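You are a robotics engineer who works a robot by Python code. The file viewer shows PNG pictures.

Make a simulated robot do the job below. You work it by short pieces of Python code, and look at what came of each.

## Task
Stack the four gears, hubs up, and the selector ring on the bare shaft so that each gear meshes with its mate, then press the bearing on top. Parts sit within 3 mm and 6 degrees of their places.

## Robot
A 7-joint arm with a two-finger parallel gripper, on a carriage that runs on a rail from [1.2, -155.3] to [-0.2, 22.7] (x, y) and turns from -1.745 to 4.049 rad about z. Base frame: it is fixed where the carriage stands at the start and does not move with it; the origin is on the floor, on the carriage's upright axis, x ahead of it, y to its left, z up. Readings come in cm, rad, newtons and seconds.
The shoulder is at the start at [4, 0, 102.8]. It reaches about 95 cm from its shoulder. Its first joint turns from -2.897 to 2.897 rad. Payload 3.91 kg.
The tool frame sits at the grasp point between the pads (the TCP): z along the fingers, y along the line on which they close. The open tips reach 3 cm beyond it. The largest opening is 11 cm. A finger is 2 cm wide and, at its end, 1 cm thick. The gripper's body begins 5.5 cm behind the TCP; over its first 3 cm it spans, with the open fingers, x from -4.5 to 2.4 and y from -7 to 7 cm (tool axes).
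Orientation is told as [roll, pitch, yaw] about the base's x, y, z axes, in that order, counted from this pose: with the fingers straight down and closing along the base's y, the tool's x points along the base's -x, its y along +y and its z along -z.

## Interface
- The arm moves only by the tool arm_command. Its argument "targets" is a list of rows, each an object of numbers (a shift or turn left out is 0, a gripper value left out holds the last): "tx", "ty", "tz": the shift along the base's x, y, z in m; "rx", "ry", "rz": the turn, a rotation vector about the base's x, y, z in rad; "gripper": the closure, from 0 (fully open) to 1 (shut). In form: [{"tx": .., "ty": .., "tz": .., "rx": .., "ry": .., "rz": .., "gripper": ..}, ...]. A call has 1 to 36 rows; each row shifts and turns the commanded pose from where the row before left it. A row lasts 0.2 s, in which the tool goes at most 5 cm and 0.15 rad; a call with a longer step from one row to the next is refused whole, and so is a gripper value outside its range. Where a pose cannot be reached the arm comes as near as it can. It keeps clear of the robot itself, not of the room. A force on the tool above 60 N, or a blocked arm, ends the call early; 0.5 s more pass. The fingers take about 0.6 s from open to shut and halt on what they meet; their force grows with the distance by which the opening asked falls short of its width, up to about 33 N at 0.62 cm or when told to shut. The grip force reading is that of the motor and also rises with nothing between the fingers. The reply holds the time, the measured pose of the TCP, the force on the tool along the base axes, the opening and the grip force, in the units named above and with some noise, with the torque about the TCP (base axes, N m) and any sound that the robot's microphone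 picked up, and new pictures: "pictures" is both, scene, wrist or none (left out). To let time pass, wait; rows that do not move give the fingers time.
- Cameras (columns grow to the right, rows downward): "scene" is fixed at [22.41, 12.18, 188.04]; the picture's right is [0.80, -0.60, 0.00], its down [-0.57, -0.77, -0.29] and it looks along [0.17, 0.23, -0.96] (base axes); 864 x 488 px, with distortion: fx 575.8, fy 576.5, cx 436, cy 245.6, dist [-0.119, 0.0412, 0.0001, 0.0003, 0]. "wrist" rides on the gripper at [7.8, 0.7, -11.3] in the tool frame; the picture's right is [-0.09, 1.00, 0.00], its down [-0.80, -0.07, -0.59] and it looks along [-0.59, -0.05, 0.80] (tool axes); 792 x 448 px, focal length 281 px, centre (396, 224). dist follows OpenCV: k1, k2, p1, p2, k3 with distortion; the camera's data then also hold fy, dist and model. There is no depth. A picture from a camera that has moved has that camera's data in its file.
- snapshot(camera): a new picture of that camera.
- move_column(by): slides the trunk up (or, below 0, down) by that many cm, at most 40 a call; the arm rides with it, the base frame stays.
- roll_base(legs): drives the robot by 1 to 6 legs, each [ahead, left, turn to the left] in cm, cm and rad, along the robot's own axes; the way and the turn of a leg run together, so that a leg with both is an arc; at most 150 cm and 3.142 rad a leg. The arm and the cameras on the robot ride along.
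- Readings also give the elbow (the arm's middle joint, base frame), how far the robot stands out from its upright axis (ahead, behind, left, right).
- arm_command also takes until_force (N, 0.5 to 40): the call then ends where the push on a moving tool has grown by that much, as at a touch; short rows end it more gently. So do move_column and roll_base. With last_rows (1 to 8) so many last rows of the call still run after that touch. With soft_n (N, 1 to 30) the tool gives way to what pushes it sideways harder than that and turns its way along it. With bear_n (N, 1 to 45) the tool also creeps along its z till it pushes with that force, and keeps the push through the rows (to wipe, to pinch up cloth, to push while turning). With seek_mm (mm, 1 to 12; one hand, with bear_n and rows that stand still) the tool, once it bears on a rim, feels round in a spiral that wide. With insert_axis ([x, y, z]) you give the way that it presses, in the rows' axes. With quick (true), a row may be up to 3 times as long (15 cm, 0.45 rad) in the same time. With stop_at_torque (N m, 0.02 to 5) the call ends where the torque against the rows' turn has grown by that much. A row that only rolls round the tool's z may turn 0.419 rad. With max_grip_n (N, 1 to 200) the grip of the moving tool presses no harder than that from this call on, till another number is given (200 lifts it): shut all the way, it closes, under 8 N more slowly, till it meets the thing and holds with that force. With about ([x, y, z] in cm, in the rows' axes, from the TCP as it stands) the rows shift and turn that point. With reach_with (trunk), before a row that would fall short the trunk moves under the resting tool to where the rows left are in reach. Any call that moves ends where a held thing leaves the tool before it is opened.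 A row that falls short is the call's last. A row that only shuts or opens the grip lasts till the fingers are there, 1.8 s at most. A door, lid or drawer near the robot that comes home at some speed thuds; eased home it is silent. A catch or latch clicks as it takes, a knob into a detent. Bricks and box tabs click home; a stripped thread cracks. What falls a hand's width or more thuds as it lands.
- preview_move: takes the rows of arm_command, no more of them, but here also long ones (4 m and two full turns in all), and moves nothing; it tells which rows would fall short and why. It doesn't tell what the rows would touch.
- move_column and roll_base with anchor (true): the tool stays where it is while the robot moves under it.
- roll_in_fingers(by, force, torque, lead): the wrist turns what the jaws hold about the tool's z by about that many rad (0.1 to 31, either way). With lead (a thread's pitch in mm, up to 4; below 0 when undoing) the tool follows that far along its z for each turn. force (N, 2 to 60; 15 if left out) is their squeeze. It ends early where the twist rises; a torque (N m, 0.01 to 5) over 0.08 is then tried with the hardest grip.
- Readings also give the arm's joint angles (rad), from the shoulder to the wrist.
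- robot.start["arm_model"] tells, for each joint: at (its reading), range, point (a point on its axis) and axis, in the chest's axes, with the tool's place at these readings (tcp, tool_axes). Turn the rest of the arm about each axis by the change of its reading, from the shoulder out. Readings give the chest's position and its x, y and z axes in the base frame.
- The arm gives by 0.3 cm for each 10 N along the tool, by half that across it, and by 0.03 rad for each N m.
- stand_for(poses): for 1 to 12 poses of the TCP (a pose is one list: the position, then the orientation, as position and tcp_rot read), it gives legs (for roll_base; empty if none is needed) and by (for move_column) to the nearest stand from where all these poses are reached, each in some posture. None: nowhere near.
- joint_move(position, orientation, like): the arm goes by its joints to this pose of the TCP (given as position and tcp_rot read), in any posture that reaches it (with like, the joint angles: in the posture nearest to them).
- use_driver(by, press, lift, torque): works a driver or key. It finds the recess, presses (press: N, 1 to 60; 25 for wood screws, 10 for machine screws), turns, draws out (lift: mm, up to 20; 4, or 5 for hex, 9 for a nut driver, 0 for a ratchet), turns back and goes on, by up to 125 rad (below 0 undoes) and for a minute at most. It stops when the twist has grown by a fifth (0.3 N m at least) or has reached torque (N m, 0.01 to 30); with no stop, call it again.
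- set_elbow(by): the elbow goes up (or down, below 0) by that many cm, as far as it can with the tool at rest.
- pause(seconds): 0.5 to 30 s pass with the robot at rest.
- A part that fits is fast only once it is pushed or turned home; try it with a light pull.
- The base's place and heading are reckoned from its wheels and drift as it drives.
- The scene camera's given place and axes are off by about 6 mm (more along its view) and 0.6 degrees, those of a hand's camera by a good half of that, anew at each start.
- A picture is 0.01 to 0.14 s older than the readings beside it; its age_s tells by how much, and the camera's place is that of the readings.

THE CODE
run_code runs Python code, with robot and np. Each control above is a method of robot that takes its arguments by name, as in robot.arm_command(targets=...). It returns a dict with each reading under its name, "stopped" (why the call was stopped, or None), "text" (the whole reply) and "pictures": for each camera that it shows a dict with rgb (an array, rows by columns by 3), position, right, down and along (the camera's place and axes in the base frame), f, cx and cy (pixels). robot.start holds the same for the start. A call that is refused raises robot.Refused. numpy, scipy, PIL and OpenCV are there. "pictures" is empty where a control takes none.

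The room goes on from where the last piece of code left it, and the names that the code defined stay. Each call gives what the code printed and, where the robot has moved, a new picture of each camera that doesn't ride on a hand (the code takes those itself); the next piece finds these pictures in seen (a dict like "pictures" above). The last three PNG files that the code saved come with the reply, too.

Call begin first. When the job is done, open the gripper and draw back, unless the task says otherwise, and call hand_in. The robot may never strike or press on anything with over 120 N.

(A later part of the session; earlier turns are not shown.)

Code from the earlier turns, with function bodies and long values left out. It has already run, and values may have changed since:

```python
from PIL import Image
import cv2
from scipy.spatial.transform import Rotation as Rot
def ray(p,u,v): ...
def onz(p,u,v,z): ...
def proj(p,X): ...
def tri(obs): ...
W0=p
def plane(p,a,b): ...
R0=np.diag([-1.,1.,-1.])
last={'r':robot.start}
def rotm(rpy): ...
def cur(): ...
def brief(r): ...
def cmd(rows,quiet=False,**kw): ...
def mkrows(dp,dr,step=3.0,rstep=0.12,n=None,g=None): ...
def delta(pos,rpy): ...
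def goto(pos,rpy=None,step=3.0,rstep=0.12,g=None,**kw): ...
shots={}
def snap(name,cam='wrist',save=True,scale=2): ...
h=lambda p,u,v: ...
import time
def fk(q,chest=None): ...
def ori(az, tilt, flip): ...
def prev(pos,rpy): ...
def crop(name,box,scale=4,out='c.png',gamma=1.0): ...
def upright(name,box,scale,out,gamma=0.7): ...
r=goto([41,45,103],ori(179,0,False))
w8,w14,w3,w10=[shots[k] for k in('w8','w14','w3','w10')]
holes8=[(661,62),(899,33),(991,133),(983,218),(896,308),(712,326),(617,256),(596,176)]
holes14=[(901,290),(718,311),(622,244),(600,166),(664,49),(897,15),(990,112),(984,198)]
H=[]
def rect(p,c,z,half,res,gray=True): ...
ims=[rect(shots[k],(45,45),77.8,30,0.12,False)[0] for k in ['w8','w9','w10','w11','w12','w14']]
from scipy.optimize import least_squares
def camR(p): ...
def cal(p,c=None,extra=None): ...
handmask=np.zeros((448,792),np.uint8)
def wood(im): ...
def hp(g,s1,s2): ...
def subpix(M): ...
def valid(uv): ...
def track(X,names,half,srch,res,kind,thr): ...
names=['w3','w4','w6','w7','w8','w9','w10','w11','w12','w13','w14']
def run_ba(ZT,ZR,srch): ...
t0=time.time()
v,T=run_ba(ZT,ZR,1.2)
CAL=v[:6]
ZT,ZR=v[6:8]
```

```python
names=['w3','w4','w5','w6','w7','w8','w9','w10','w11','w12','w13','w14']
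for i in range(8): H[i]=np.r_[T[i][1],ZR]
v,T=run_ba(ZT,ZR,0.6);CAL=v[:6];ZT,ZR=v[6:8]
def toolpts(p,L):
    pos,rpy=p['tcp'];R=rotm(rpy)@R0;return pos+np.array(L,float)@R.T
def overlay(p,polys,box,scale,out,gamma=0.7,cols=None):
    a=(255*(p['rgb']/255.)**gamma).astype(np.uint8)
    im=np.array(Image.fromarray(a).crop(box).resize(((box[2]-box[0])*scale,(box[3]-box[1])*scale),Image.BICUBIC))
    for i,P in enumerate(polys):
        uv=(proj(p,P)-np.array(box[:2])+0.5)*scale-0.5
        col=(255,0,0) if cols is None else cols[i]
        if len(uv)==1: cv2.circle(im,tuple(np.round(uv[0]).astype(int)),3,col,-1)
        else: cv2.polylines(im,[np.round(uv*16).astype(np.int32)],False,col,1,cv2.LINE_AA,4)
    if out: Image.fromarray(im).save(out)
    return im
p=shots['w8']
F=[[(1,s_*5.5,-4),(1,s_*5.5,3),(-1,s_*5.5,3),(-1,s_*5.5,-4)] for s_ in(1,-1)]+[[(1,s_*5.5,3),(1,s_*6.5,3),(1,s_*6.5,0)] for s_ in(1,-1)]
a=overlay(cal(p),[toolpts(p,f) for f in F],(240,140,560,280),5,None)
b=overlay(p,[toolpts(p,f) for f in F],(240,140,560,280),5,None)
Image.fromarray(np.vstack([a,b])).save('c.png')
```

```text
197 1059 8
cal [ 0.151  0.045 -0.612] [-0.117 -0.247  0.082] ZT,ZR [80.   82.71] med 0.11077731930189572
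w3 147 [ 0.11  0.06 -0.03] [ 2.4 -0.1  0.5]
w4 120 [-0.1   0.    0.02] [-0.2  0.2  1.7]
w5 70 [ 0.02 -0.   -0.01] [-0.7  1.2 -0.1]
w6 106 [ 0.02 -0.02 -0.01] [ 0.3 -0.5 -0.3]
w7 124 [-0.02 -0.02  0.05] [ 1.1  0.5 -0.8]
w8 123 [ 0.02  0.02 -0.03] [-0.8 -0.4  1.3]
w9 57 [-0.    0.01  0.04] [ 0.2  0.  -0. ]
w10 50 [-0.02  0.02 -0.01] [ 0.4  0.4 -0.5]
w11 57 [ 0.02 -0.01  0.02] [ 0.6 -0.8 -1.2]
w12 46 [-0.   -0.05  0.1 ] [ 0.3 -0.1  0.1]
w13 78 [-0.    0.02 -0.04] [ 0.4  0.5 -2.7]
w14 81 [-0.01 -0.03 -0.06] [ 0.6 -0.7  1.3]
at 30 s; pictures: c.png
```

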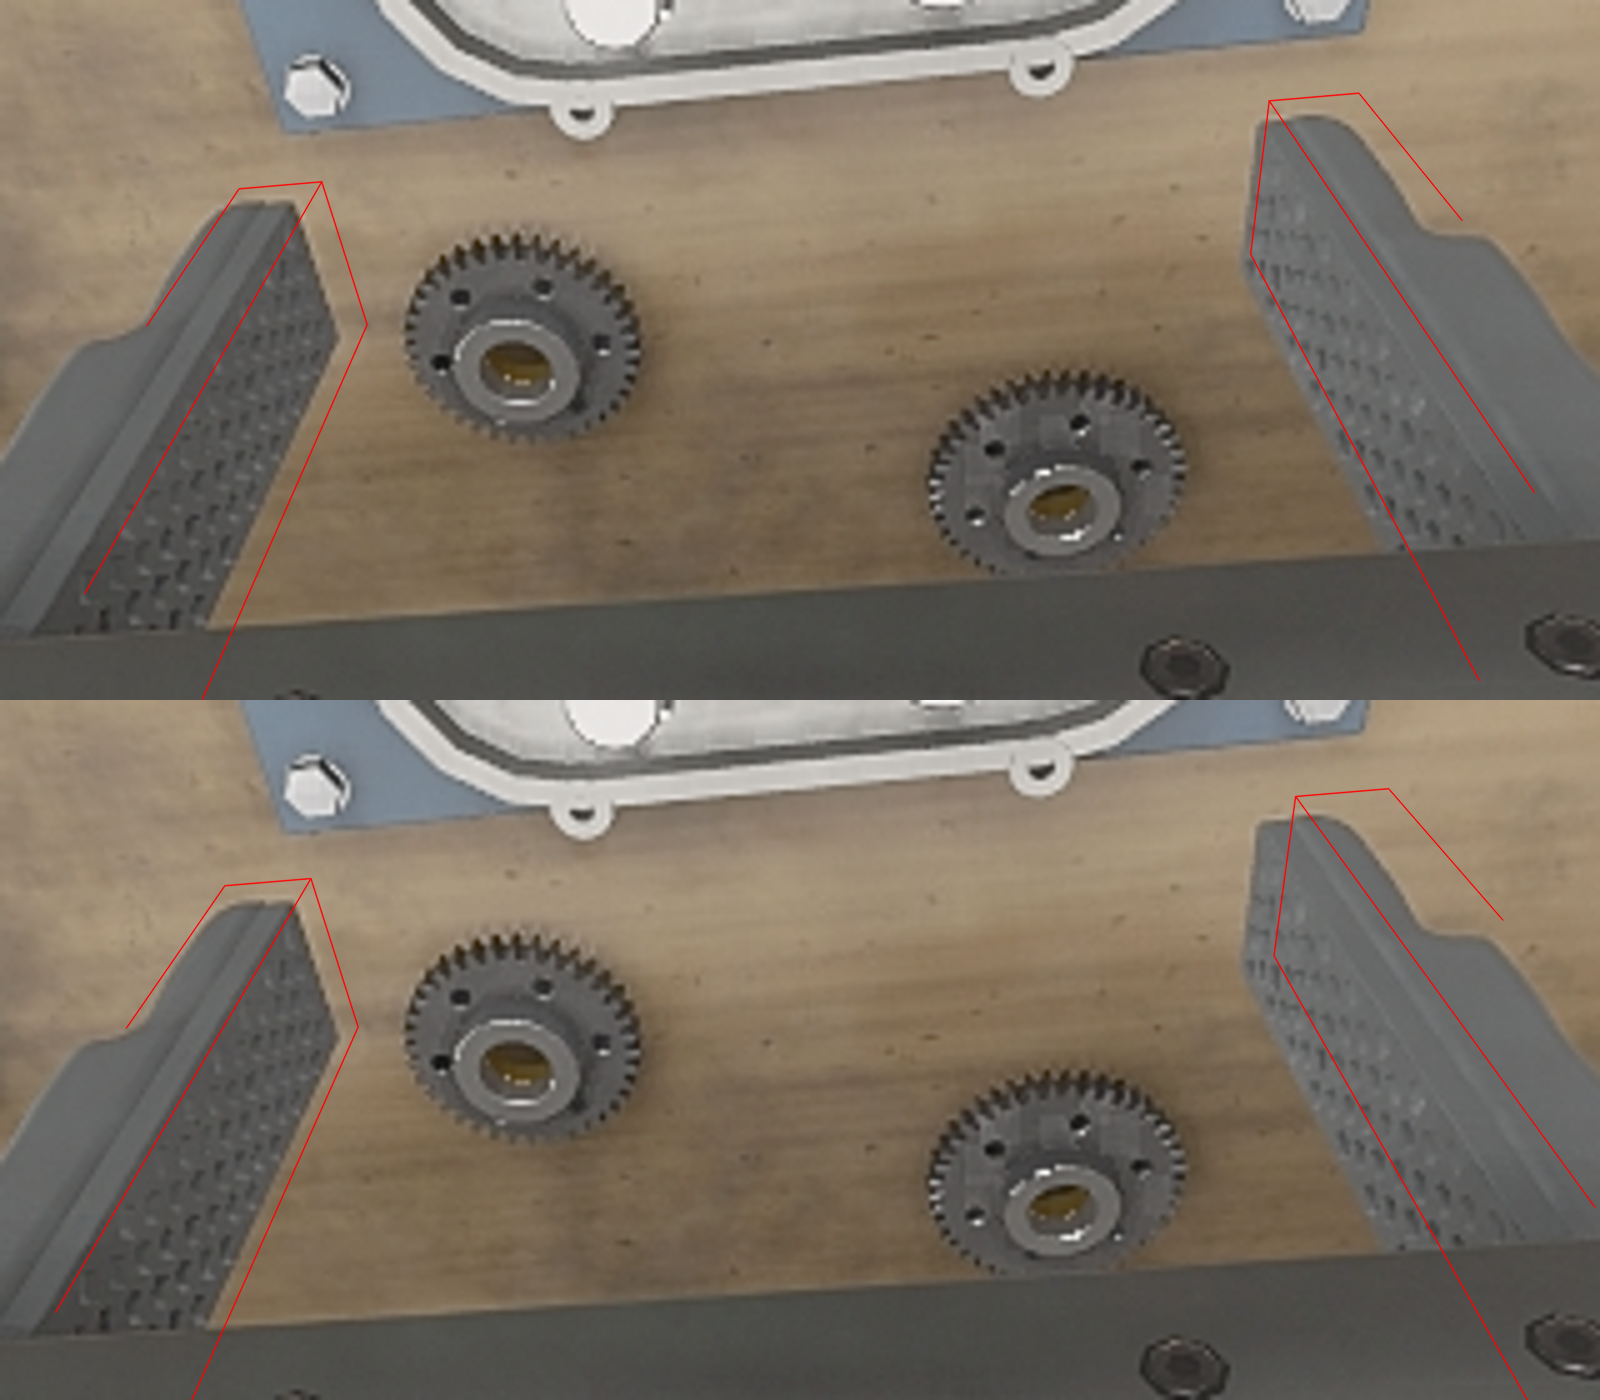

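```python
for k in names:
    p=shots[k];pos,rpy=p['tcp'];R=rotm(rpy)@R0
    print(k,(R.T@(p['position']-pos)).round(2),(R.T@p['along']).round(3),(R.T@p['right']).round(3))
r=goto([41,45,104],ori(90,0,False))
r=goto([43,22,100],ori(90,0,False))
snap('w15',save=False)
r=goto([44,12,90],ori(90,0,False))
snap('w16')
print(r['text'])
```

```text
w3 [  7.76   0.6  -11.41] [-0.592 -0.053  0.804] [-0.088  0.996  0.001]
w4 [  7.58   0.5  -11.28] [-0.592 -0.052  0.804] [-0.09   0.996 -0.001]
w5 [  7.8    0.47 -11.29] [-0.593 -0.051  0.803] [-0.087  0.996 -0.001]
w6 [  7.75   0.61 -11.27] [-0.592 -0.051  0.805] [-0.087  0.996 -0.   ]
w7 [  7.8    0.58 -11.31] [-0.593 -0.052  0.803] [-0.086  0.996  0.001]
w8 [  7.73   0.42 -11.47] [-0.592 -0.05   0.805] [-0.089  0.996 -0.003]
w9 [  7.65   0.68 -11.28] [-0.593 -0.053  0.804] [-0.089  0.996 -0.   ]
w10 [  7.72   0.77 -11.26] [-0.593 -0.049  0.804] [-0.086  0.996 -0.003]
w11 [  7.89   0.56 -11.44] [-0.59  -0.053  0.805] [-0.089  0.996  0.   ]
w12 [  7.95   0.59 -11.3 ] [-0.591 -0.053  0.805] [-0.089  0.996  0.   ]
w13 [  8.09   0.76 -11.35] [-0.592 -0.051  0.804] [-0.086  0.996  0.   ]
w14 [  7.95   0.71 -11.42] [-0.593 -0.051  0.803] [-0.088  0.996 -0.002]
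t 32.8 pos [40.96, 45.16, 103.97] rot [0.0, -0.004, 1.576] F [0.0, -0.4, 0.5] T [0.01, -0.03, -0.02] open 11.0 gf 0.1 stop None
t 34.9 pos [42.94, 21.79, 99.89] rot [0.005, 0.001, 1.568] F [-0.1, 0.7, 0.2] T [-0.03, 0.0, -0.04] open 11.0 gf 0.1 stop None
t 36.3 pos [43.95, 12.27, 89.86] rot [-0.004, -0.003, 1.571] F [0.2, 0.2, -0.3] T [-0.01, 0.0, 0.01] open 11.0 gf 0.0 stop None
t: 36.3
position: [43.95, 12.27, 89.86]
tcp_rot: [-0.004, -0.003, 1.571]
force: [0.2, 0.2, -0.3]
ft_torque: [-0.01, 0.0, 0.01]
opening: 11.0
grip_force: 0.0
joint angles: [0.29, 0.351, 0.11, 2.162, -0.059, 0.627, -1.707]
elbow: [19.62, 15.5, 137.46]
joints allow a turn about the tool's z of: [5.76, -2.269]
trunk travel left (down, up): [-47.3, 11.7]
robot x, y, heading: [-0.26, 19.75, 0.004]
stands out: [51.1, 20.9, 27.4, 196.2]
chest position: [-0.23, 19.98, 102.81]
chest axes: [[1.0, 0.0018, 0.0], [-0.0018, 1.0, -0.0002], [0.0, 0.0002, 1.0]]
at 36 s; pictures: scene, w16.png
```

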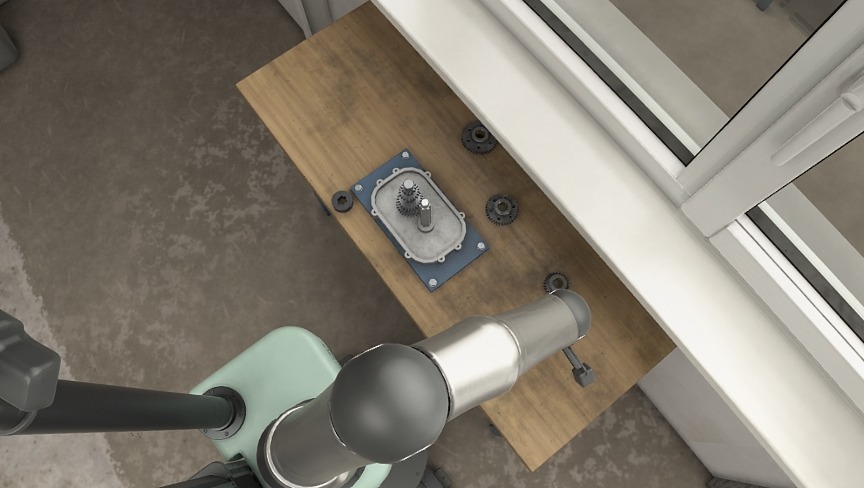

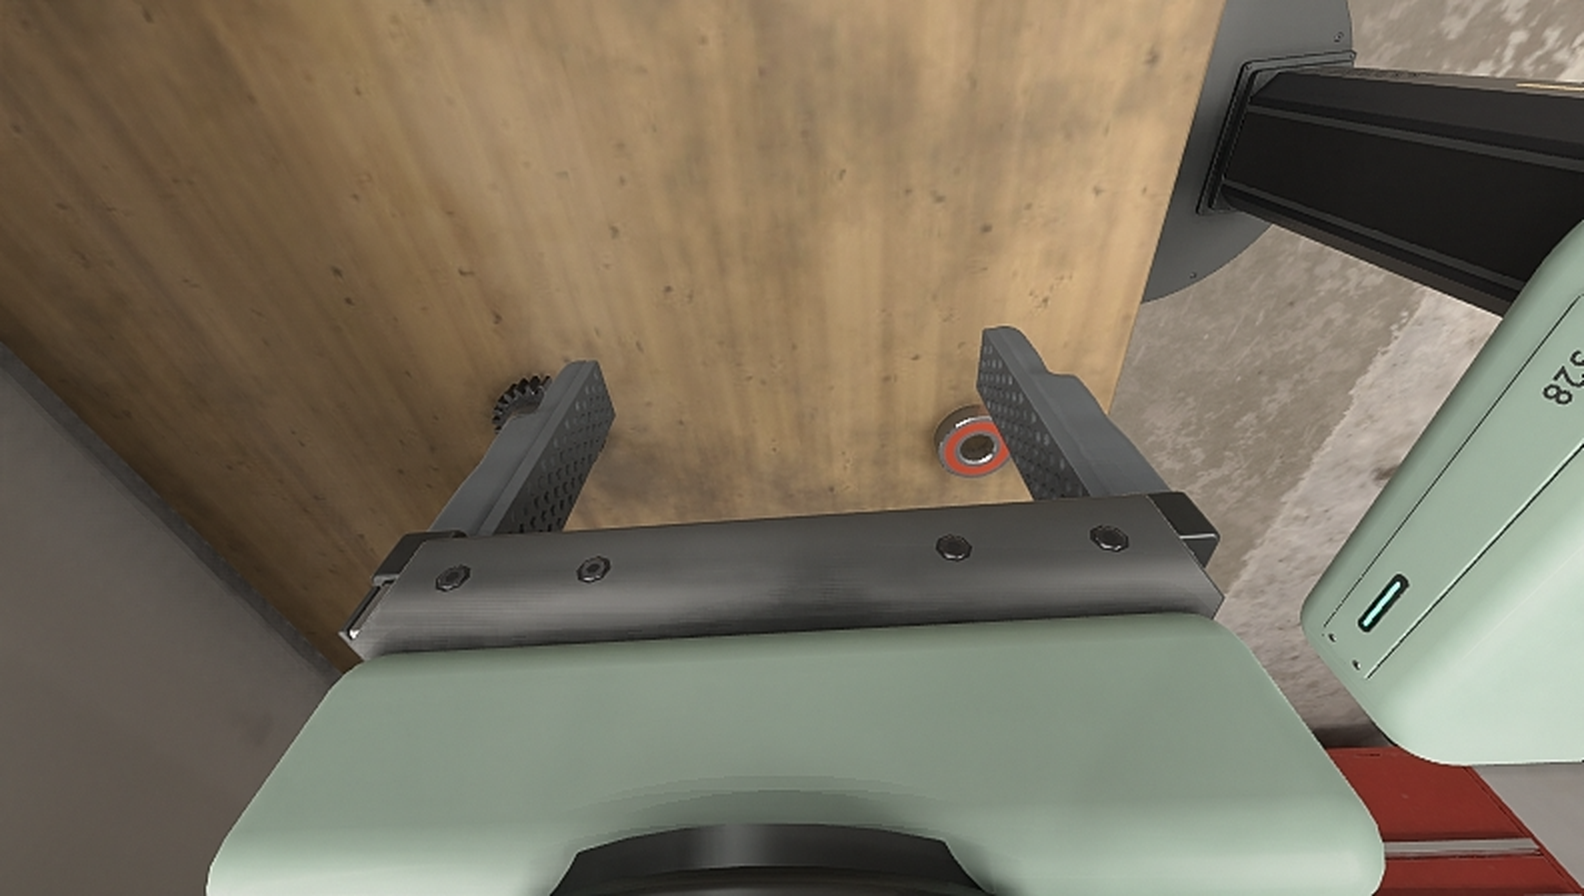

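```python
A=[];B=[];C=[];Q=[]
for i in range(10):
    r=robot.pause(seconds=0.5);last['r']=r
    A.append(r['position']+r['tcp_rot']);Q.append(r['joint angles'])
    if i<6:
        p=robot.snapshot(camera='wrist')['pictures']['wrist'];C.append(np.r_[p['position'],p['along']])
A=np.array(A);C=np.array(C);Q=np.array(Q)
np.set_printoptions(suppress=True,linewidth=160)
print(A.mean(0).round(3),A.std(0).round(4));print(C);print(Q.mean(0),Q.std(0))
print(r['text'])
print(robot.snapshot(camera='wrist')['text'])
```

```text
[43.94  12.259 89.869 -0.004 -0.003  1.57 ] [0.    0.003 0.003 0.    0.    0.   ]
[[ 43.27     4.16   101.37     0.0555   0.5942  -0.8024]
 [ 43.27     4.17   101.38     0.0556   0.5942  -0.8024]
 [ 43.27     4.17   101.38     0.0556   0.5943  -0.8023]
 [ 43.27     4.17   101.38     0.0556   0.5943  -0.8023]
 [ 43.27     4.17   101.38     0.0556   0.5943  -0.8023]
 [ 43.27     4.17   101.38     0.0556   0.5943  -0.8023]]
[ 0.288  0.351  0.11   2.162 -0.061  0.627 -1.705] [0. 0. 0. 0. 0. 0. 0.]
t: 41.4
position: [43.94, 12.26, 89.87]
tcp_rot: [-0.004, -0.003, 1.57]
force: [0.3, -0.1, 0.3]
mean force: [-0.05, 0.1, -0.12]
ft_torque: [-0.04, 0.03, 0.02]
opening: 11.0
grip_force: 0.1
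joint angles: [0.288, 0.351, 0.11, 2.162, -0.061, 0.627, -1.705]
elbow: [19.62, 15.5, 137.46]
trunk travel left (down, up): [-47.3, 11.7]
robot x, y, heading: [-0.26, 19.75, 0.004]
stands out: [51.1, 20.9, 27.3, 196.2]
chest position: [-0.23, 19.96, 102.81]
chest axes: [[1.0, 0.0018, 0.0], [-0.0018, 1.0, 0.0], [0.0, 0.0, 1.0]]
taken
at 41 s; pictures: scene
```

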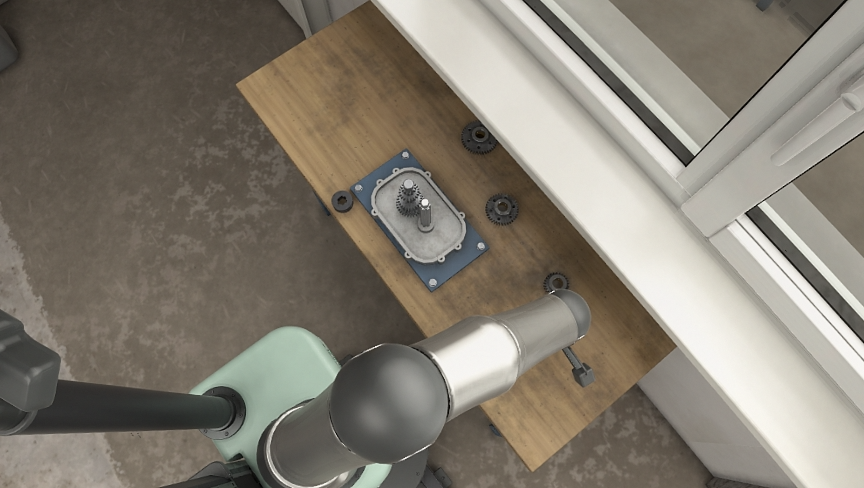

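```python
L=[];RR=[]
for k in names+['w15','w16','w1','w2']:
    p=shots[k];pos,rpy=p['tcp'];R=rotm(rpy)@R0
    RR.append(R.T@camR(p));L.append(R.T@(p['position']-pos))
RTC=Rot.from_matrix(np.array(RR)).mean().as_matrix();PTC=np.mean(L,0);print(PTC,RTC.round(4))
def tool_of(p):
    R=camR(p)@RTC.T;return np.array(p['position'])-R@PTC,R
def rpy_of(R): return Rot.from_matrix(R@R0.T).as_euler('xyz')
def where(pr=True):
    p=robot.snapshot(camera='wrist')['pictures']['wrist'];P,R=tool_of(p)
    if pr: print('  camTCP',P.round(2),rpy_of(R).round(4))
    return P,R,p
for k in names: 
    P,R=tool_of(shots[k]);print(k,(P-shots[k]['tcp'][0]).round(2))
r=goto([44,12,85],ori(90,0,False));where()
snap('w17',save=False)
r=cmd(mkrows([0,0,-4],[0,0,0],n=30),until_force=3);where()
r=robot.pause(seconds=1);print(r['text'])
snap('w18')
```

```text
[  7.80468705   0.59006489 -11.36191052] [[-0.0876 -0.8009 -0.5924]
 [ 0.9962 -0.0707 -0.0517]
 [-0.0005 -0.5947  0.804 ]]
w3 [ 0.05 -0.02  0.05]
w4 [ 0.23 -0.09  0.04]
w5 [ 0.06 -0.11 -0.03]
w6 [ 0.1   0.02 -0.04]
w7 [ 0.03 -0.01 -0.04]
w8 [ 0.06 -0.15  0.1 ]
w9 [ 0.17 -0.06 -0.08]
w10 [ 0.22 -0.09 -0.09]
w11 [-0.05 -0.11  0.06]
w12 [ 0.01 -0.17 -0.07]
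w13 [ 0.08 -0.34 -0.02]
w14 [ 0.13 -0.14  0.07]
t 42.2 pos [43.98, 11.92, 85.35] rot [0.002, 0.007, 1.57] F [-0.5, -0.8, -0.1] T [0.03, -0.02, -0.02] open 11.0 gf 0.0 stop None
  camTCP [43.99 11.71 85.19] [0.0014 0.006  1.5705]
t 46.6 pos [43.86, 11.89, 83.06] rot [0.001, 0.007, 1.568] F [0.0, 0.1, 0.4] T [0.01, -0.01, -0.01] open 11.0 gf 0.0 stop stopped in row 20: the force on the tool changed by as much as was asked; the commanded pose now lies on the row's line, as far along as the tool got
  camTCP [44.02 11.77 83.05] [0.001  0.0057 1.5686]
t: 47.6
position: [43.87, 11.89, 83.06]
tcp_rot: [0.001, 0.007, 1.568]
force: [-1.0, 0.2, -0.2]
mean force: [-0.22, 0.03, 0.05]
ft_torque: [0.0, 0.01, 0.0]
opening: 11.0
grip_force: 0.0
joint angles: [0.269, 0.51, 0.084, 2.178, -0.106, 0.456, -1.667]
elbow: [24.79, 14.49, 134.27]
trunk travel left (down, up): [-47.4, 11.6]
robot x, y, heading: [-0.26, 19.75, 0.004]
stands out: [51.2, 20.9, 27.3, 196.2]
chest position: [-0.23, 19.96, 102.81]
chest axes: [[1.0, 0.0018, 0.0], [-0.0018, 1.0, 0.0], [0.0, 0.0, 1.0]]
at 48 s; pictures: scene, w18.png
```

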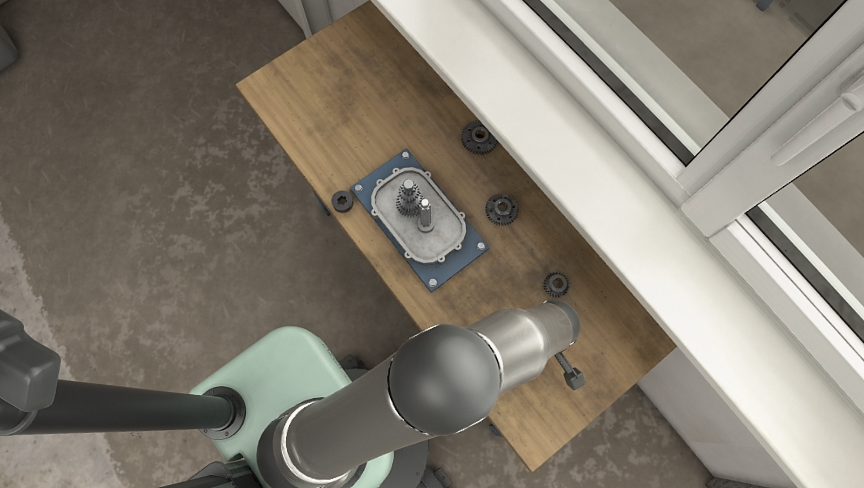

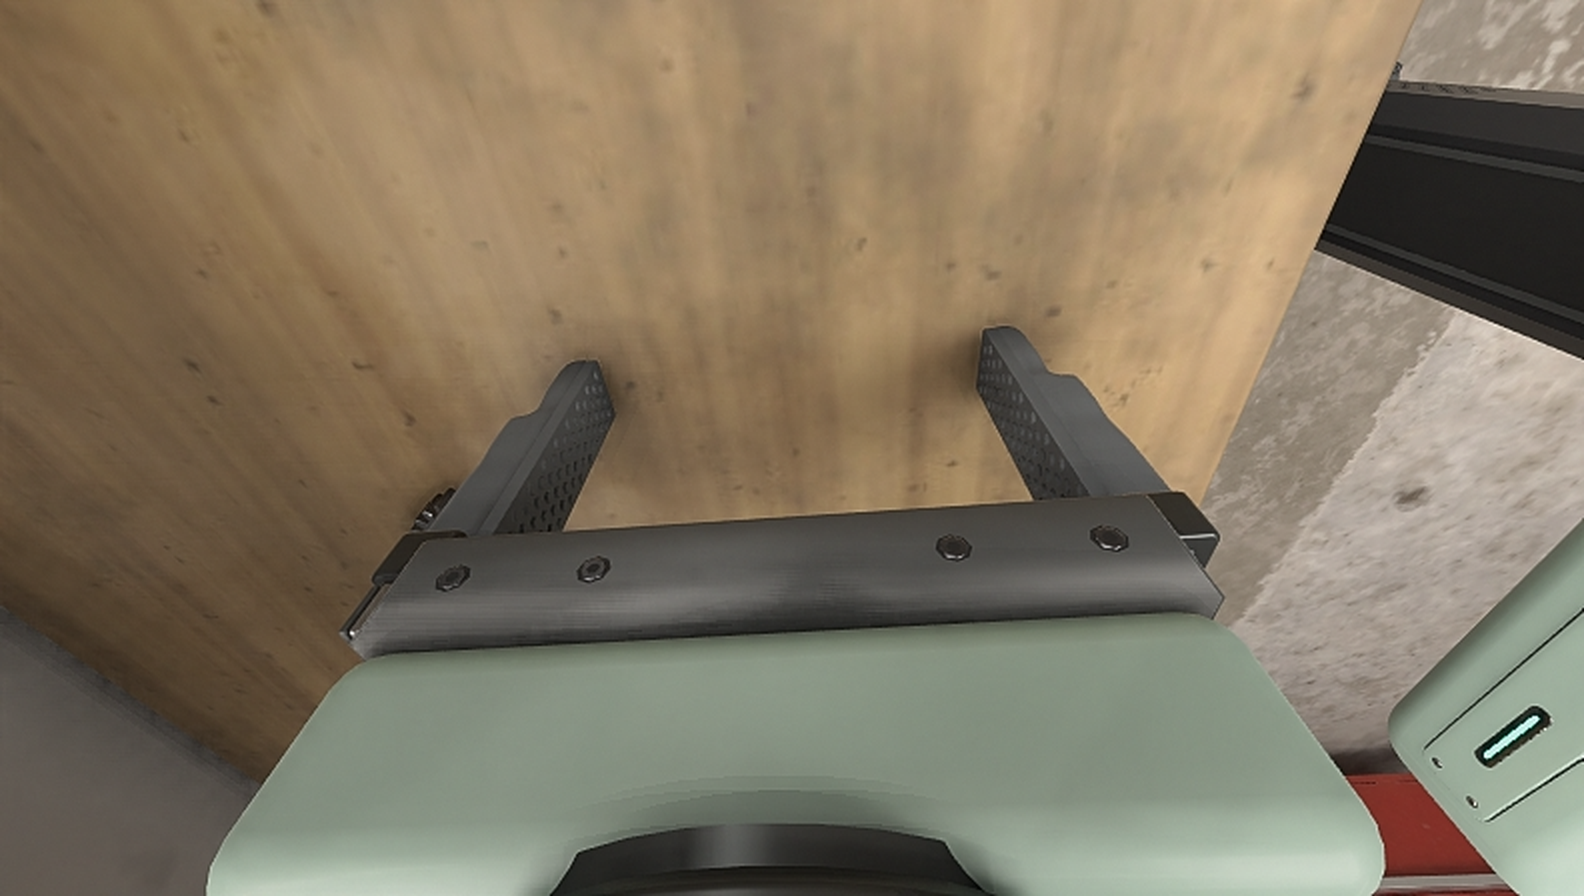

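```python
r=goto([44,12,95],ori(90,0,False))
A=[];b=[]
for k in names+['w15','w16','w17','w18']:
    p=shots[k];pos,rpy=p['tcp'];R=camR(p)@RTC.T
    A.append(np.c_[R,np.diag([1,1,0])[:,:2]]);b.append(p['position']-pos)
x=np.linalg.lstsq(np.vstack(A),np.concatenate(b),rcond=None)[0];print(x)
PTC=x[:3]
p=shots['w18'];P,R=tool_of(p)
for uv in [(598,362),(615,414),(983,329),(977,386)]:
    print((R.T@(onz(*h(cal(p),*uv),80.0)-P)).round(2))
C={k:cal(shots[k]) for k in shots if k[0]=='w'}
print('shaft',tri([h(C['w8'],725,280),h(C['w14'],864,241),h(C['w10'],792,343),h(C['w3'],763,315),(C['w6'],316+329/6-.5,60+970/6-.5),(C['w4'],296+365/5-.5,20+853/5-.5)]))
print('shaft2',tri([h(C['w8'],857,258),h(C['w14'],733,249),h(C['w10'],779,207),h(C['w3'],848,301),(C['w6'],316+696/6-.5,60+872/6-.5),(C['w4'],296+646/5-.5,20+785/5-.5)]))
print('g1',tri([h(C['w8'],425,430),h(C['w5'],405,380),h(C['w2'],857,235),h(C['w3'],514,416)]))
print('g2',tri([h(C['w8'],687,426),h(C['w3'],718,417),h(C['w10'],1032,326),(C['w6'],316+126/6-.5,60+568/6-.5)]))
print('g3',tri([h(C['w8'],905,483),h(C['w3'],887,460),h(C['w10'],1219,15),(C['w4'],296+724/5-.5,20+832/5-.5)]))
print('sill top corner',tri([h(cal(W0),178,470),h(C['w1'],315,619),h(C['w2'],91,417)]))
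print('sill bottom corner',tri([h(cal(W0),203,451),h(C['w1'],332,594),h(C['w2'],116,402)]))
ims=[rect(C[k],c,z,5,0.025,False)[0] for k,c,z in [('w8',(56,18),82),('w9',(70,66),82),('w12',(57.2,36),82),('w11',(63.5,51.5),82),('w11',(32.5,56.5),82),('w14',(36.5,20),81.2)]]
a=np.vstack([np.hstack(ims[:3]),np.hstack(ims[3:])]);Image.fromarray((255*(a/255)**.6).astype(np.uint8)).save('c.png')
```

```text
t 48.9 pos [44.43, 11.99, 94.92] rot [-0.002, -0.006, 1.57] F [0.1, 0.0, -0.6] T [-0.01, 0.0, 0.01] open 11.0 gf 0.1 stop None
[  7.84239409   0.67203143 -11.36931846   0.11738623  -0.13526372]
[ 0.82 -5.66  3.04]
[-1.02 -5.66  3.03]
[0.85 5.62 3.05]
[-1.02  5.64  3.04]
shaft (array([42.82, 41.89, 93.9 ]), array([0.05, 0.02, 0.1 , 0.13, 0.07, 0.02]))
shaft2 (array([42.81, 46.81, 92.95]), array([0.03, 0.03, 0.1 , 0.16, 0.07, 0.06]))
g1 (array([55.49, 17.39, 81.96]), array([0.18, 0.15, 0.09, 0.21]))
g2 (array([57.31, 35.58, 81.65]), array([0.22, 0.22, 0.24, 0.14]))
g3 (array([63.55, 50.7 , 81.76]), array([0.12, 0.18, 0.1 , 0.06]))
sill top corner (array([ 58.14, -47.69, 103.4 ]), array([0.14, 0.11, 0.06]))
sill bottom corner (array([ 58.3 , -48.28, 100.76]), array([0.01, 0.05, 0.05]))
at 49 s; pictures: scene, c.png
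```

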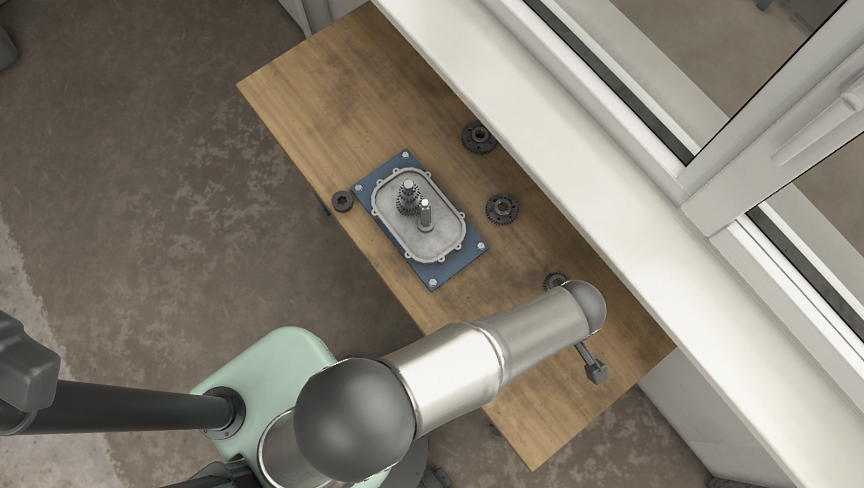

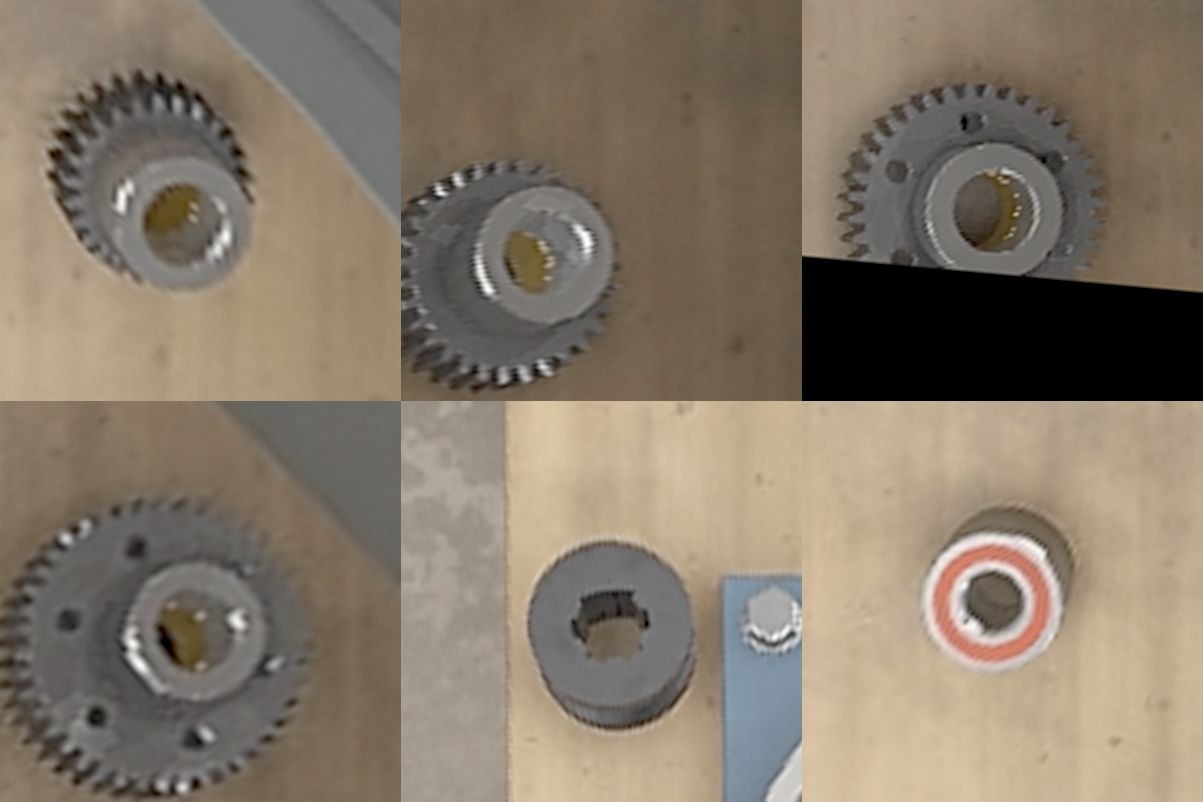

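```python
SH=np.array([42.82,41.89]);S2=np.array([42.81,46.81])
def circ(c,z,r,n=60):
    a=np.linspace(0,2*np.pi,n);return np.c_[c[0]+r*np.cos(a),c[1]+r*np.sin(a),np.full(n,z)]
def sideview(p,c,az,half,z0,z1,res,off=0):
    # vertical plane through c, seen along azimuth az, shifted toward the viewer by off
    f=np.array([np.cos(az),np.sin(az)]);rt=np.array([f[1],-f[0]])
    u=np.arange(-half,half,res);z=np.arange(z1,z0,-res);U,Z=np.meshgrid(u,z)
    XY=np.array(c)[:2]-off*f+U.reshape(-1,1)*rt
    uv=proj(p,np.c_[XY,Z.ravel()]).reshape(U.shape+(2,)).astype(np.float32)
    im=cv2.remap(p['rgb'],uv[...,0],uv[...,1],cv2.INTER_CUBIC);im=(255*(im/255.)**.7).astype(np.uint8)
    for zz in np.arange(np.ceil(z0),z1):
        y=int(round((z1-zz)/res));cv2.line(im,(0,y),(25,y),(255,0,0),1);cv2.putText(im,str(int(zz)),(28,y+5),0,0.5,(255,0,0),1)
        cv2.line(im,(im.shape[1]-25,y),(im.shape[1],y),(255,0,0),1)
    for uu in np.arange(-int(half),half):
        x=int(round((uu+half)/res));cv2.line(im,(x,0),(x,15),(255,0,0),1)
    return im
polys=[circ(SH,93.9,.75),circ(SH,92.6,1.0),circ(SH,83.0,1.75),circ(SH,81.7,1.75),circ(S2,92.95,1.0),
 circ(S2,84.0,2.8),circ(S2,86.0,2.35),circ(S2,89.6,1.9),circ(S2,91.6,1.45)]
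a=overlay(C['w6'],polys,(316,50,486,240),5,None);b=overlay(C['w5'],polys,(316,80,486,270),5,None)
Image.fromarray(np.hstack([a,b])[::-1,::-1]).save('c.png')
```

```text
at 49 s; pictures: c.png
```

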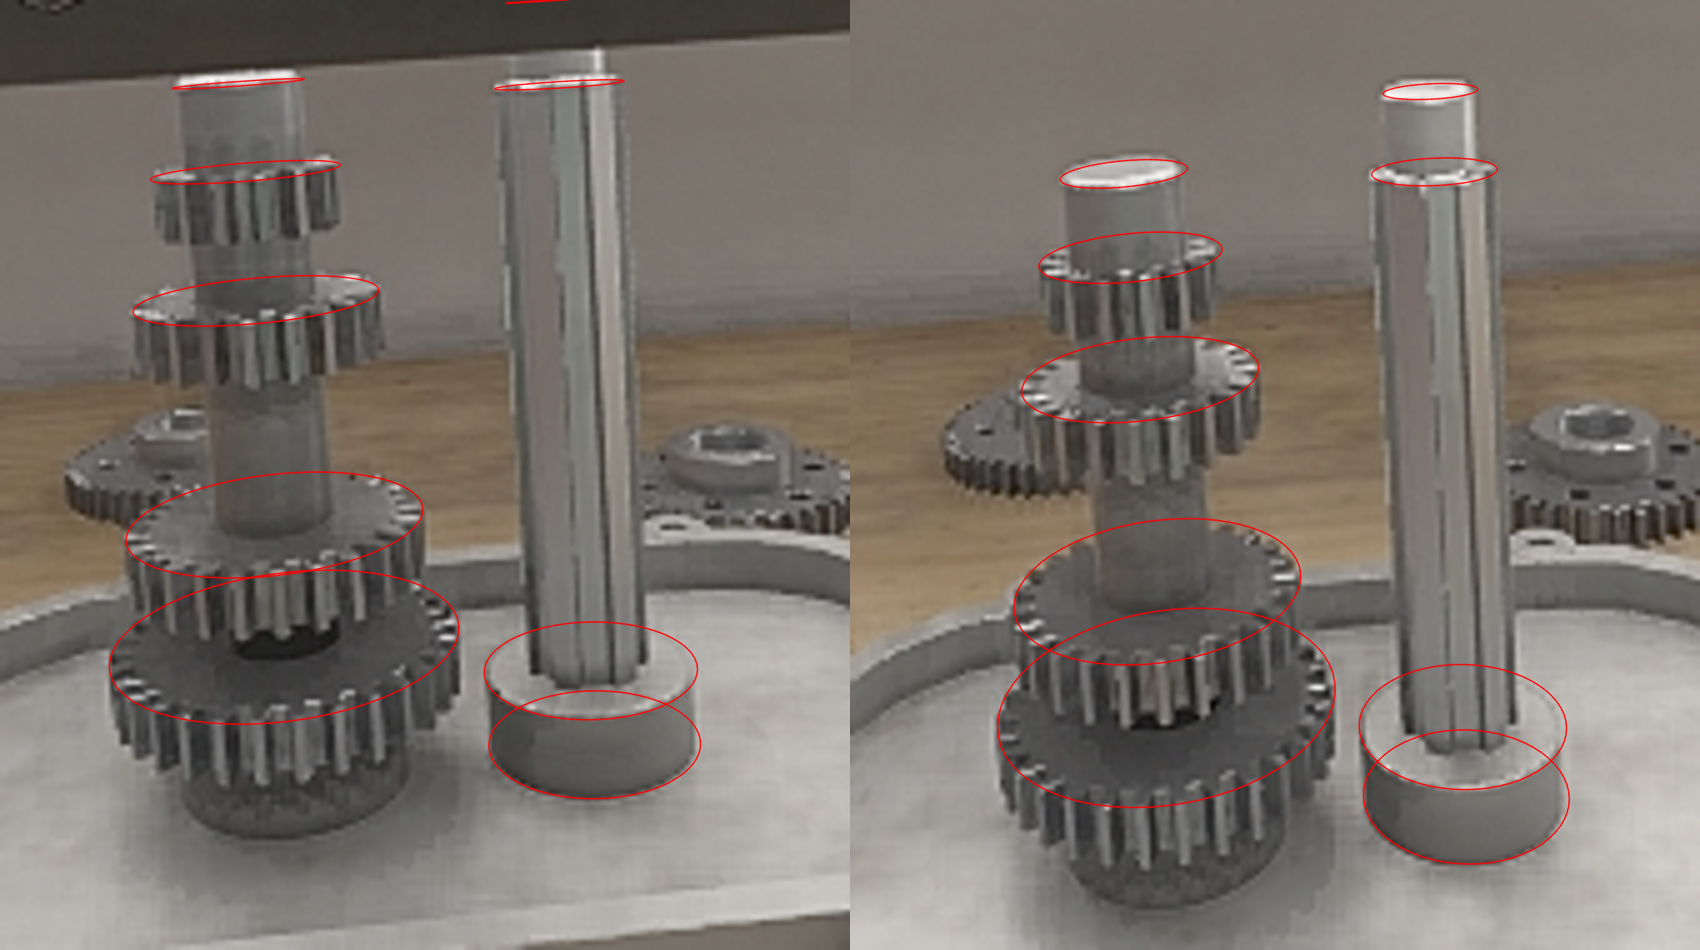

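```python
def hl(p,a,b): return plane(p,(a[0]/2-.25,a[1]/2-.25),(b[0]/2-.25,b[1]/2-.25))
PL=[hl(C['w8'],(0,718),(1584,633)),hl(C['w3'],(0,630),(1584,533)),hl(C['w10'],(1490,0),(1228,555)),hl(C['w1'],(1230,534),(1580,514)),hl(C['w2'],(116,402),(1584,271)),hl(C['w5'],(0,689),(1584,596))]
for y in (15,40,65):
    A=np.array([[n[0],n[2]] for n,c in PL]);b=np.array([c-n[1]*y for n,c in PL])
    x=np.linalg.lstsq(A,b,rcond=None)[0];print(y,x.round(2),(A@x-b).round(2))
def boxpts(x0,x1,y0,y1,z0,z1,d=1.0):
    g=[np.linspace(a,b,max(2,int(np.ceil((b-a)/d))+1)) for a,b in((x0,x1),(y0,y1),(z0,z1))]
    return np.array(np.meshgrid(*g)).reshape(3,-1).T
def handpts(o):
    d={}
    d['finger']=np.vstack([boxpts(-1,1,o/2,o/2+1,0,3,.5),boxpts(-1,1,-o/2-1,-o/2,0,3,.5),boxpts(-1.3,1.3,o/2,o/2+1.9,-5.5,0),boxpts(-1.3,1.3,-o/2-1.9,-o/2,-5.5,0)])
    d['body']=boxpts(-4.5,2.4,-7,7,-11.5,-5.5)
    a=np.linspace(0,2*np.pi,24,endpoint=False)
    cyl=np.array([[3.9*np.cos(t),3.9*np.sin(t),z] for t in a for z in np.arange(-20.5,-11,1.)])
    sph=np.array([[4*np.cos(t)*np.cos(e),4*np.sin(t)*np.cos(e),-20.5+4*np.sin(e)] for t in a for e in np.linspace(-1.5,1.5,11)])
    d['wrist']=np.vstack([cyl,sph])
    d['cam']=np.vstack([PTC+boxpts(-1.5,1.5,-1.5,1.5,-3.6,0.2)@RTC.T,boxpts(3,8,-.5,1.5,-15,-12)])
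    return d
def dbox(P,lo,hi):
    q=np.maximum(np.array(lo)-P,P-np.array(hi));return np.linalg.norm(np.maximum(q,0),axis=1)+np.minimum(q.max(1),0)
def dcyl(P,c,r,z0,z1):
    q=np.c_[np.linalg.norm(P[:,:2]-c,axis=1)-r,np.maximum(z0-P[:,2],P[:,2]-z1)];return np.linalg.norm(np.maximum(q,0),axis=1)+np.minimum(q.max(1),0)
OBS={'sill':lambda P:dbox(P,(57.0,-50,100.3),(90,150,103.6)),'table':lambda P:dbox(P,(29,-7,70),(90,97,80)),
 'housing':lambda P:np.minimum(dbox(P,(35.6,33.8,70),(50,55,82.75)),dbox(P,(35.3,30.3,70),(50.3,58.5,81.6))),
 'shaft':lambda P:np.minimum(dcyl(P,SH,1,80,92.6),dcyl(P,SH,.75,80,93.9)),
 'mates':lambda P:np.min([dcyl(P,S2,r,80,z) for r,z in((2.8,84.15),(2.35,86.15),(1.9,89.7),(1.45,91.7),(1,93))],0),
 'window':lambda P:dbox(P,(66,-50,103),(90,150,200))}
def clear(P,R,o=6,lim=3.0):
    out={}
    for k,v in handpts(o).items():
        W=P+v@R.T
        for n,f in OBS.items():
            d=f(W).min()
            if d<lim: out[k+'-'+n]=round(float(d),1)
    return out
def Rof(az,tilt,flip): return rotm(ori(az,tilt,flip))@R0
def tcp_for(G,az,tilt,flip,cx=0.85):
    # G: place of the finger's lowest corner (mid between fingers)
    R=Rof(az,tilt,flip);return np.array(G,float)-R@np.array([-cx if flip else cx,0,3]),R
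for nm,G,az,t,f in [('A',(55.5,17.4,81.2),30,25,False),('A',(55.5,17.4,81.2),60,45,True),('B',(68.5,64.7,81.2),0,52,False),('B',(68.5,64.7,82.2),0,52,False),('C',(57.3,35.6,81.2),25,28,False),('D',(63.55,50.7,81.2),0,42,False),('D',(63.55,50.7,81.2),-20,44,False),('ins',(*SH,84.2),90,36,True)]:
    P,R=tcp_for(G,az,t,f);print(nm,az,t,P.round(1),clear(P,R,6,4))
```

```text
15 [ 58.  100.7] [ 0.29  0.18  0.79  0.31  0.08 -0.1 ]
40 [ 57.82 100.59] [ 0.14  0.08  0.23  0.02  0.02 -0.04]
65 [ 57.63 100.48] [-0.02 -0.01 -0.33 -0.28 -0.03  0.02]
A 30 25 [55.1 17.2 84.3] {'finger-table': 1.1, 'body-sill': 3.7, 'wrist-sill': 3.9}
A 60 45 [54.7 16.1 83.9] {'finger-table': 1.1, 'cam-sill': 0.9}
B 0 52 [66.7 64.7 83.7] {'finger-table': 1.1, 'wrist-sill': 3.2, 'cam-table': 2.9}
B 0 52 [66.7 64.7 84.7] {'finger-table': 2.1, 'wrist-sill': 2.5, 'cam-table': 3.9}
C 25 28 [56.7 35.3 84.2] {'finger-table': 1.1, 'finger-housing': 3.6, 'body-sill': 3.8, 'wrist-sill': 3.4}
D 0 42 [62.2 50.7 84. ] {'finger-table': 1.1, 'wrist-sill': 3.2, 'cam-housing': 2.9, 'cam-mates': 1.6}
D -20 44 [62.2 51.2 83.9] {'finger-table': 1.1, 'wrist-sill': 3.3, 'cam-housing': 2.3}
ins 90 36 [42.8 40.8 87.1] {'finger-housing': 1.4, 'finger-shaft': 2.0, 'finger-mates': 2.1, 'body-shaft': 1.4}
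at 49 s; pictures: none, as the robot has not moved
```

```python
state={'o':11.0}
def gval(o): return float(np.clip(1-o/11.0,0,1))
def pathcheck(P0,Ra,P1,Rb,o,lim=1.0,skip=()):
    rv=Rot.from_matrix(Rb@Ra.T).as_rotvec();worst={}
    n=int(max(3,np.linalg.norm(P1-P0)/1.0,np.linalg.norm(rv)/0.05))
    for s_ in np.linspace(0,1,n+1):
        for k,v in clear(P0+(P1-P0)*s_,Rot.from_rotvec(rv*s_).as_matrix()@Ra,o,3.0).items():
            if k not in skip: worst[k]=min(worst.get(k,9),v)
    return worst
def move(P1,Rb,step=2.5,rstep=0.1,o=None,lim=1.0,skip=(),fix=0,quiet=False,n=None,**kw):
    P0,Ra,_=where(False);P1=np.array(P1,float)
    w=pathcheck(P0,Ra,P1,Rb,max(last['r']['opening'],o or 0),skip=skip)
    if w and min(w.values())<lim: raise RuntimeError('too close %s'%w)
    rows=mkrows(P1-P0,Rot.from_matrix(Rb@Ra.T).as_rotvec(),step,rstep,n=n,g=None if o is None else gval(o))
    if len(rows)>2:
        t=robot.preview_move(targets=rows[:36])['text']
        if 'every row' not in t: raise RuntimeError(t)
    while rows:
        r=cmd(rows[:36],quiet=True,**kw);rows=rows[36:]
        if r['stopped']: break
    P,R,p=where(False)
    for i in range(fix):
        if r['stopped']: break
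        e=P1-P;er=Rot.from_matrix(Rb@R.T).as_rotvec()
        if np.linalg.norm(e)<0.05 and np.linalg.norm(er)<0.004: break
        r=cmd(mkrows(e,er,n=2),quiet=True);P,R,p=where(False)
    if not quiet:
        print('TCP',P.round(2),'err',(P-P1).round(2),(Rot.from_matrix(R@Rb.T).as_rotvec()*1000).round(0),'F',r['force'],'open',r['opening'],'q',np.round(r['joint angles'],2),'stop',r['stopped'],'clear',w)
    return r
def moveG(G,az,t,f,**kw):
    P,R=tcp_for(G,az,t,f);return move(P,R,**kw)
def shot(name,save=True):
    p=snap(name,save=save);C[name]=cal(p);return C[name]
moveG((49,13,88),30,25,False,o=6.5)
moveG((53.5,16.3,85),30,25,False,fix=1)
shot('a1')
```

```text
TCP [48.35 13.02 90.99] err [-0.22  0.27 -0.09] [2. 3. 6.] F [-0.6, 0.6, 0.1] open 6.45 q [ 0.52  0.34  0.25  2.24  0.72  0.36 -1.47] stop None clear {}
TCP [53.2  15.9  88.12] err [ 0.13 -0.15  0.04] [-1. -4. -1.] F [-0.8, 0.2, 0.3] open 6.45 q [ 0.39  0.47  0.23  2.13  0.69  0.28 -1.36] stop None clear {'body-sill': 1.1}
at 54 s; pictures: scene, a1.png
```

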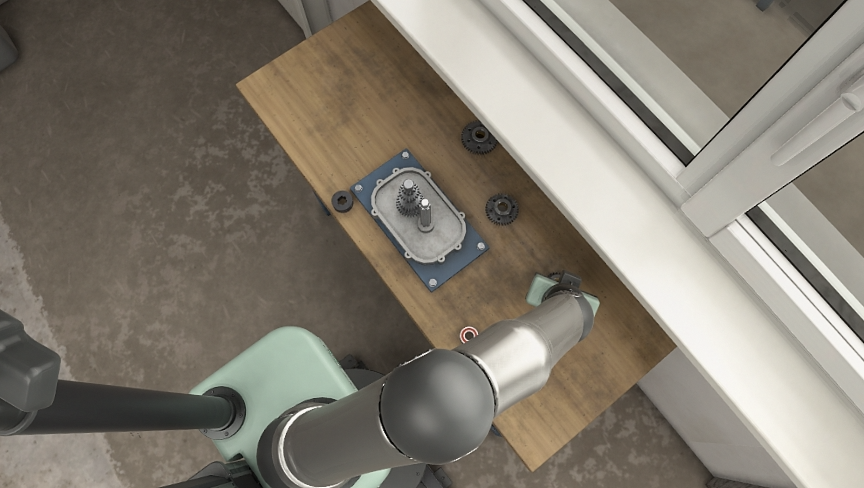

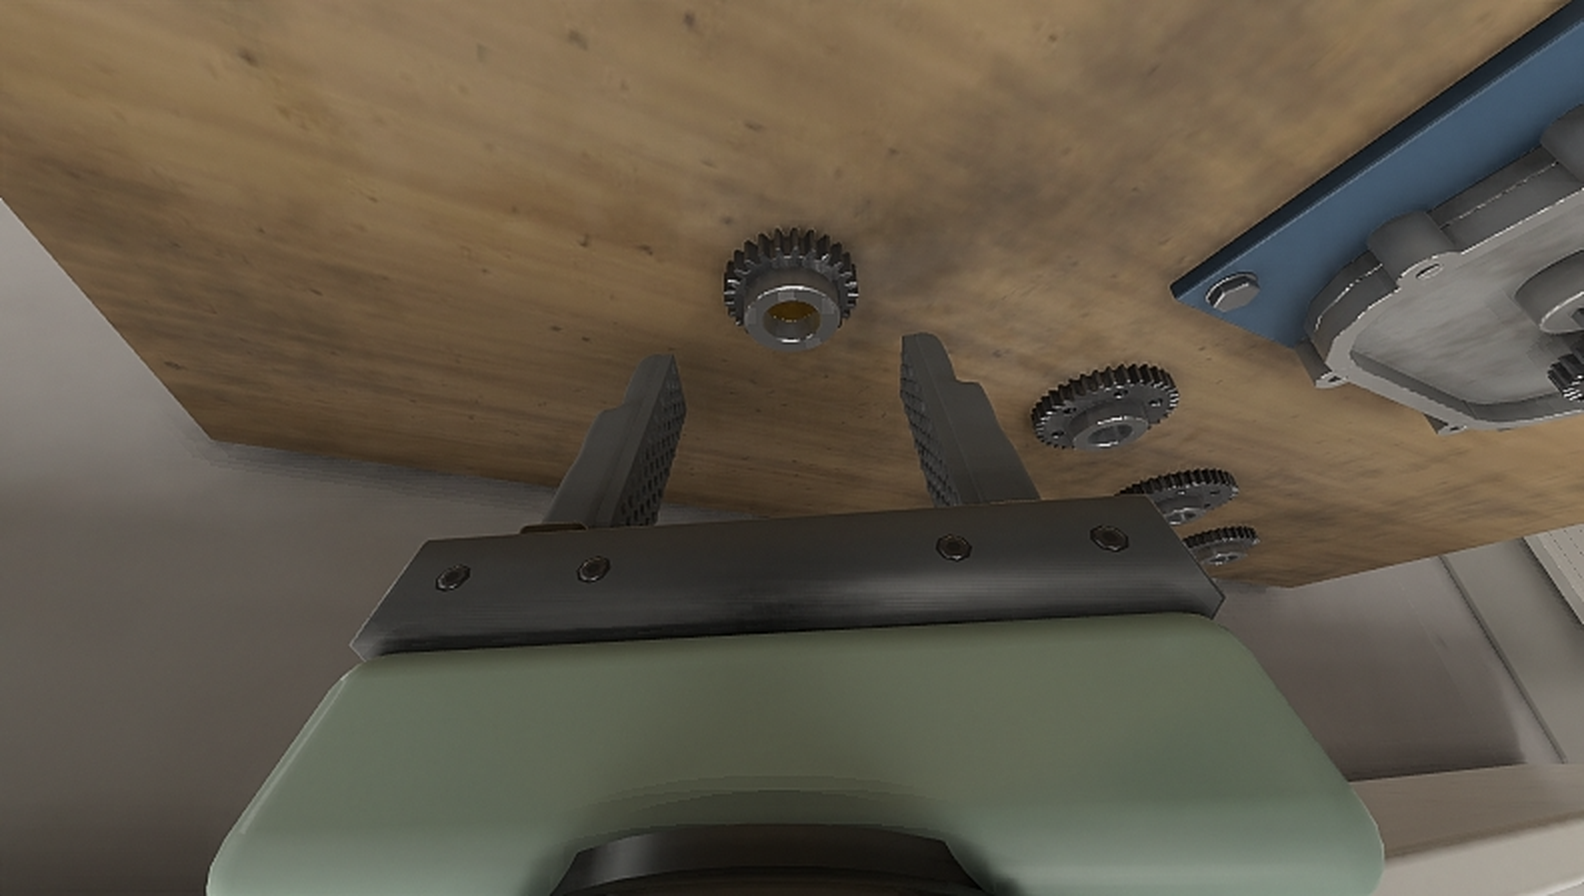

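```python
def boxat(p,X,hw,hh):
    u,v=proj(p,X)[0];u=int(np.clip(u,hw,792-hw));v=int(np.clip(v,hh,448-hh));return (u-hw,v-hh,u+hw,v+hh)
def gearpolys(c,z0,rt): return [circ(c,z0+2,1.7),circ(c,z0+2,1.02),circ(c,z0+1,1.7),circ(c,z0+1,rt),circ(c,z0,rt)]
p=C['a1'];cA=onz(*h(p,792,318),82.0);print(cA)
a=overlay(p,gearpolys(cA,80,2.52),boxat(p,cA-[0,0,1],45,45),9,None,0.6);b=overlay(p,[],boxat(p,cA-[0,0,1],45,45),9,None,0.6)
Image.fromarray(np.hstack([a,b])[::-1,::-1]).save('c.png')
```

```text
[55.57815842 17.31611599 82.        ]
at 54 s; pictures: c.png
```

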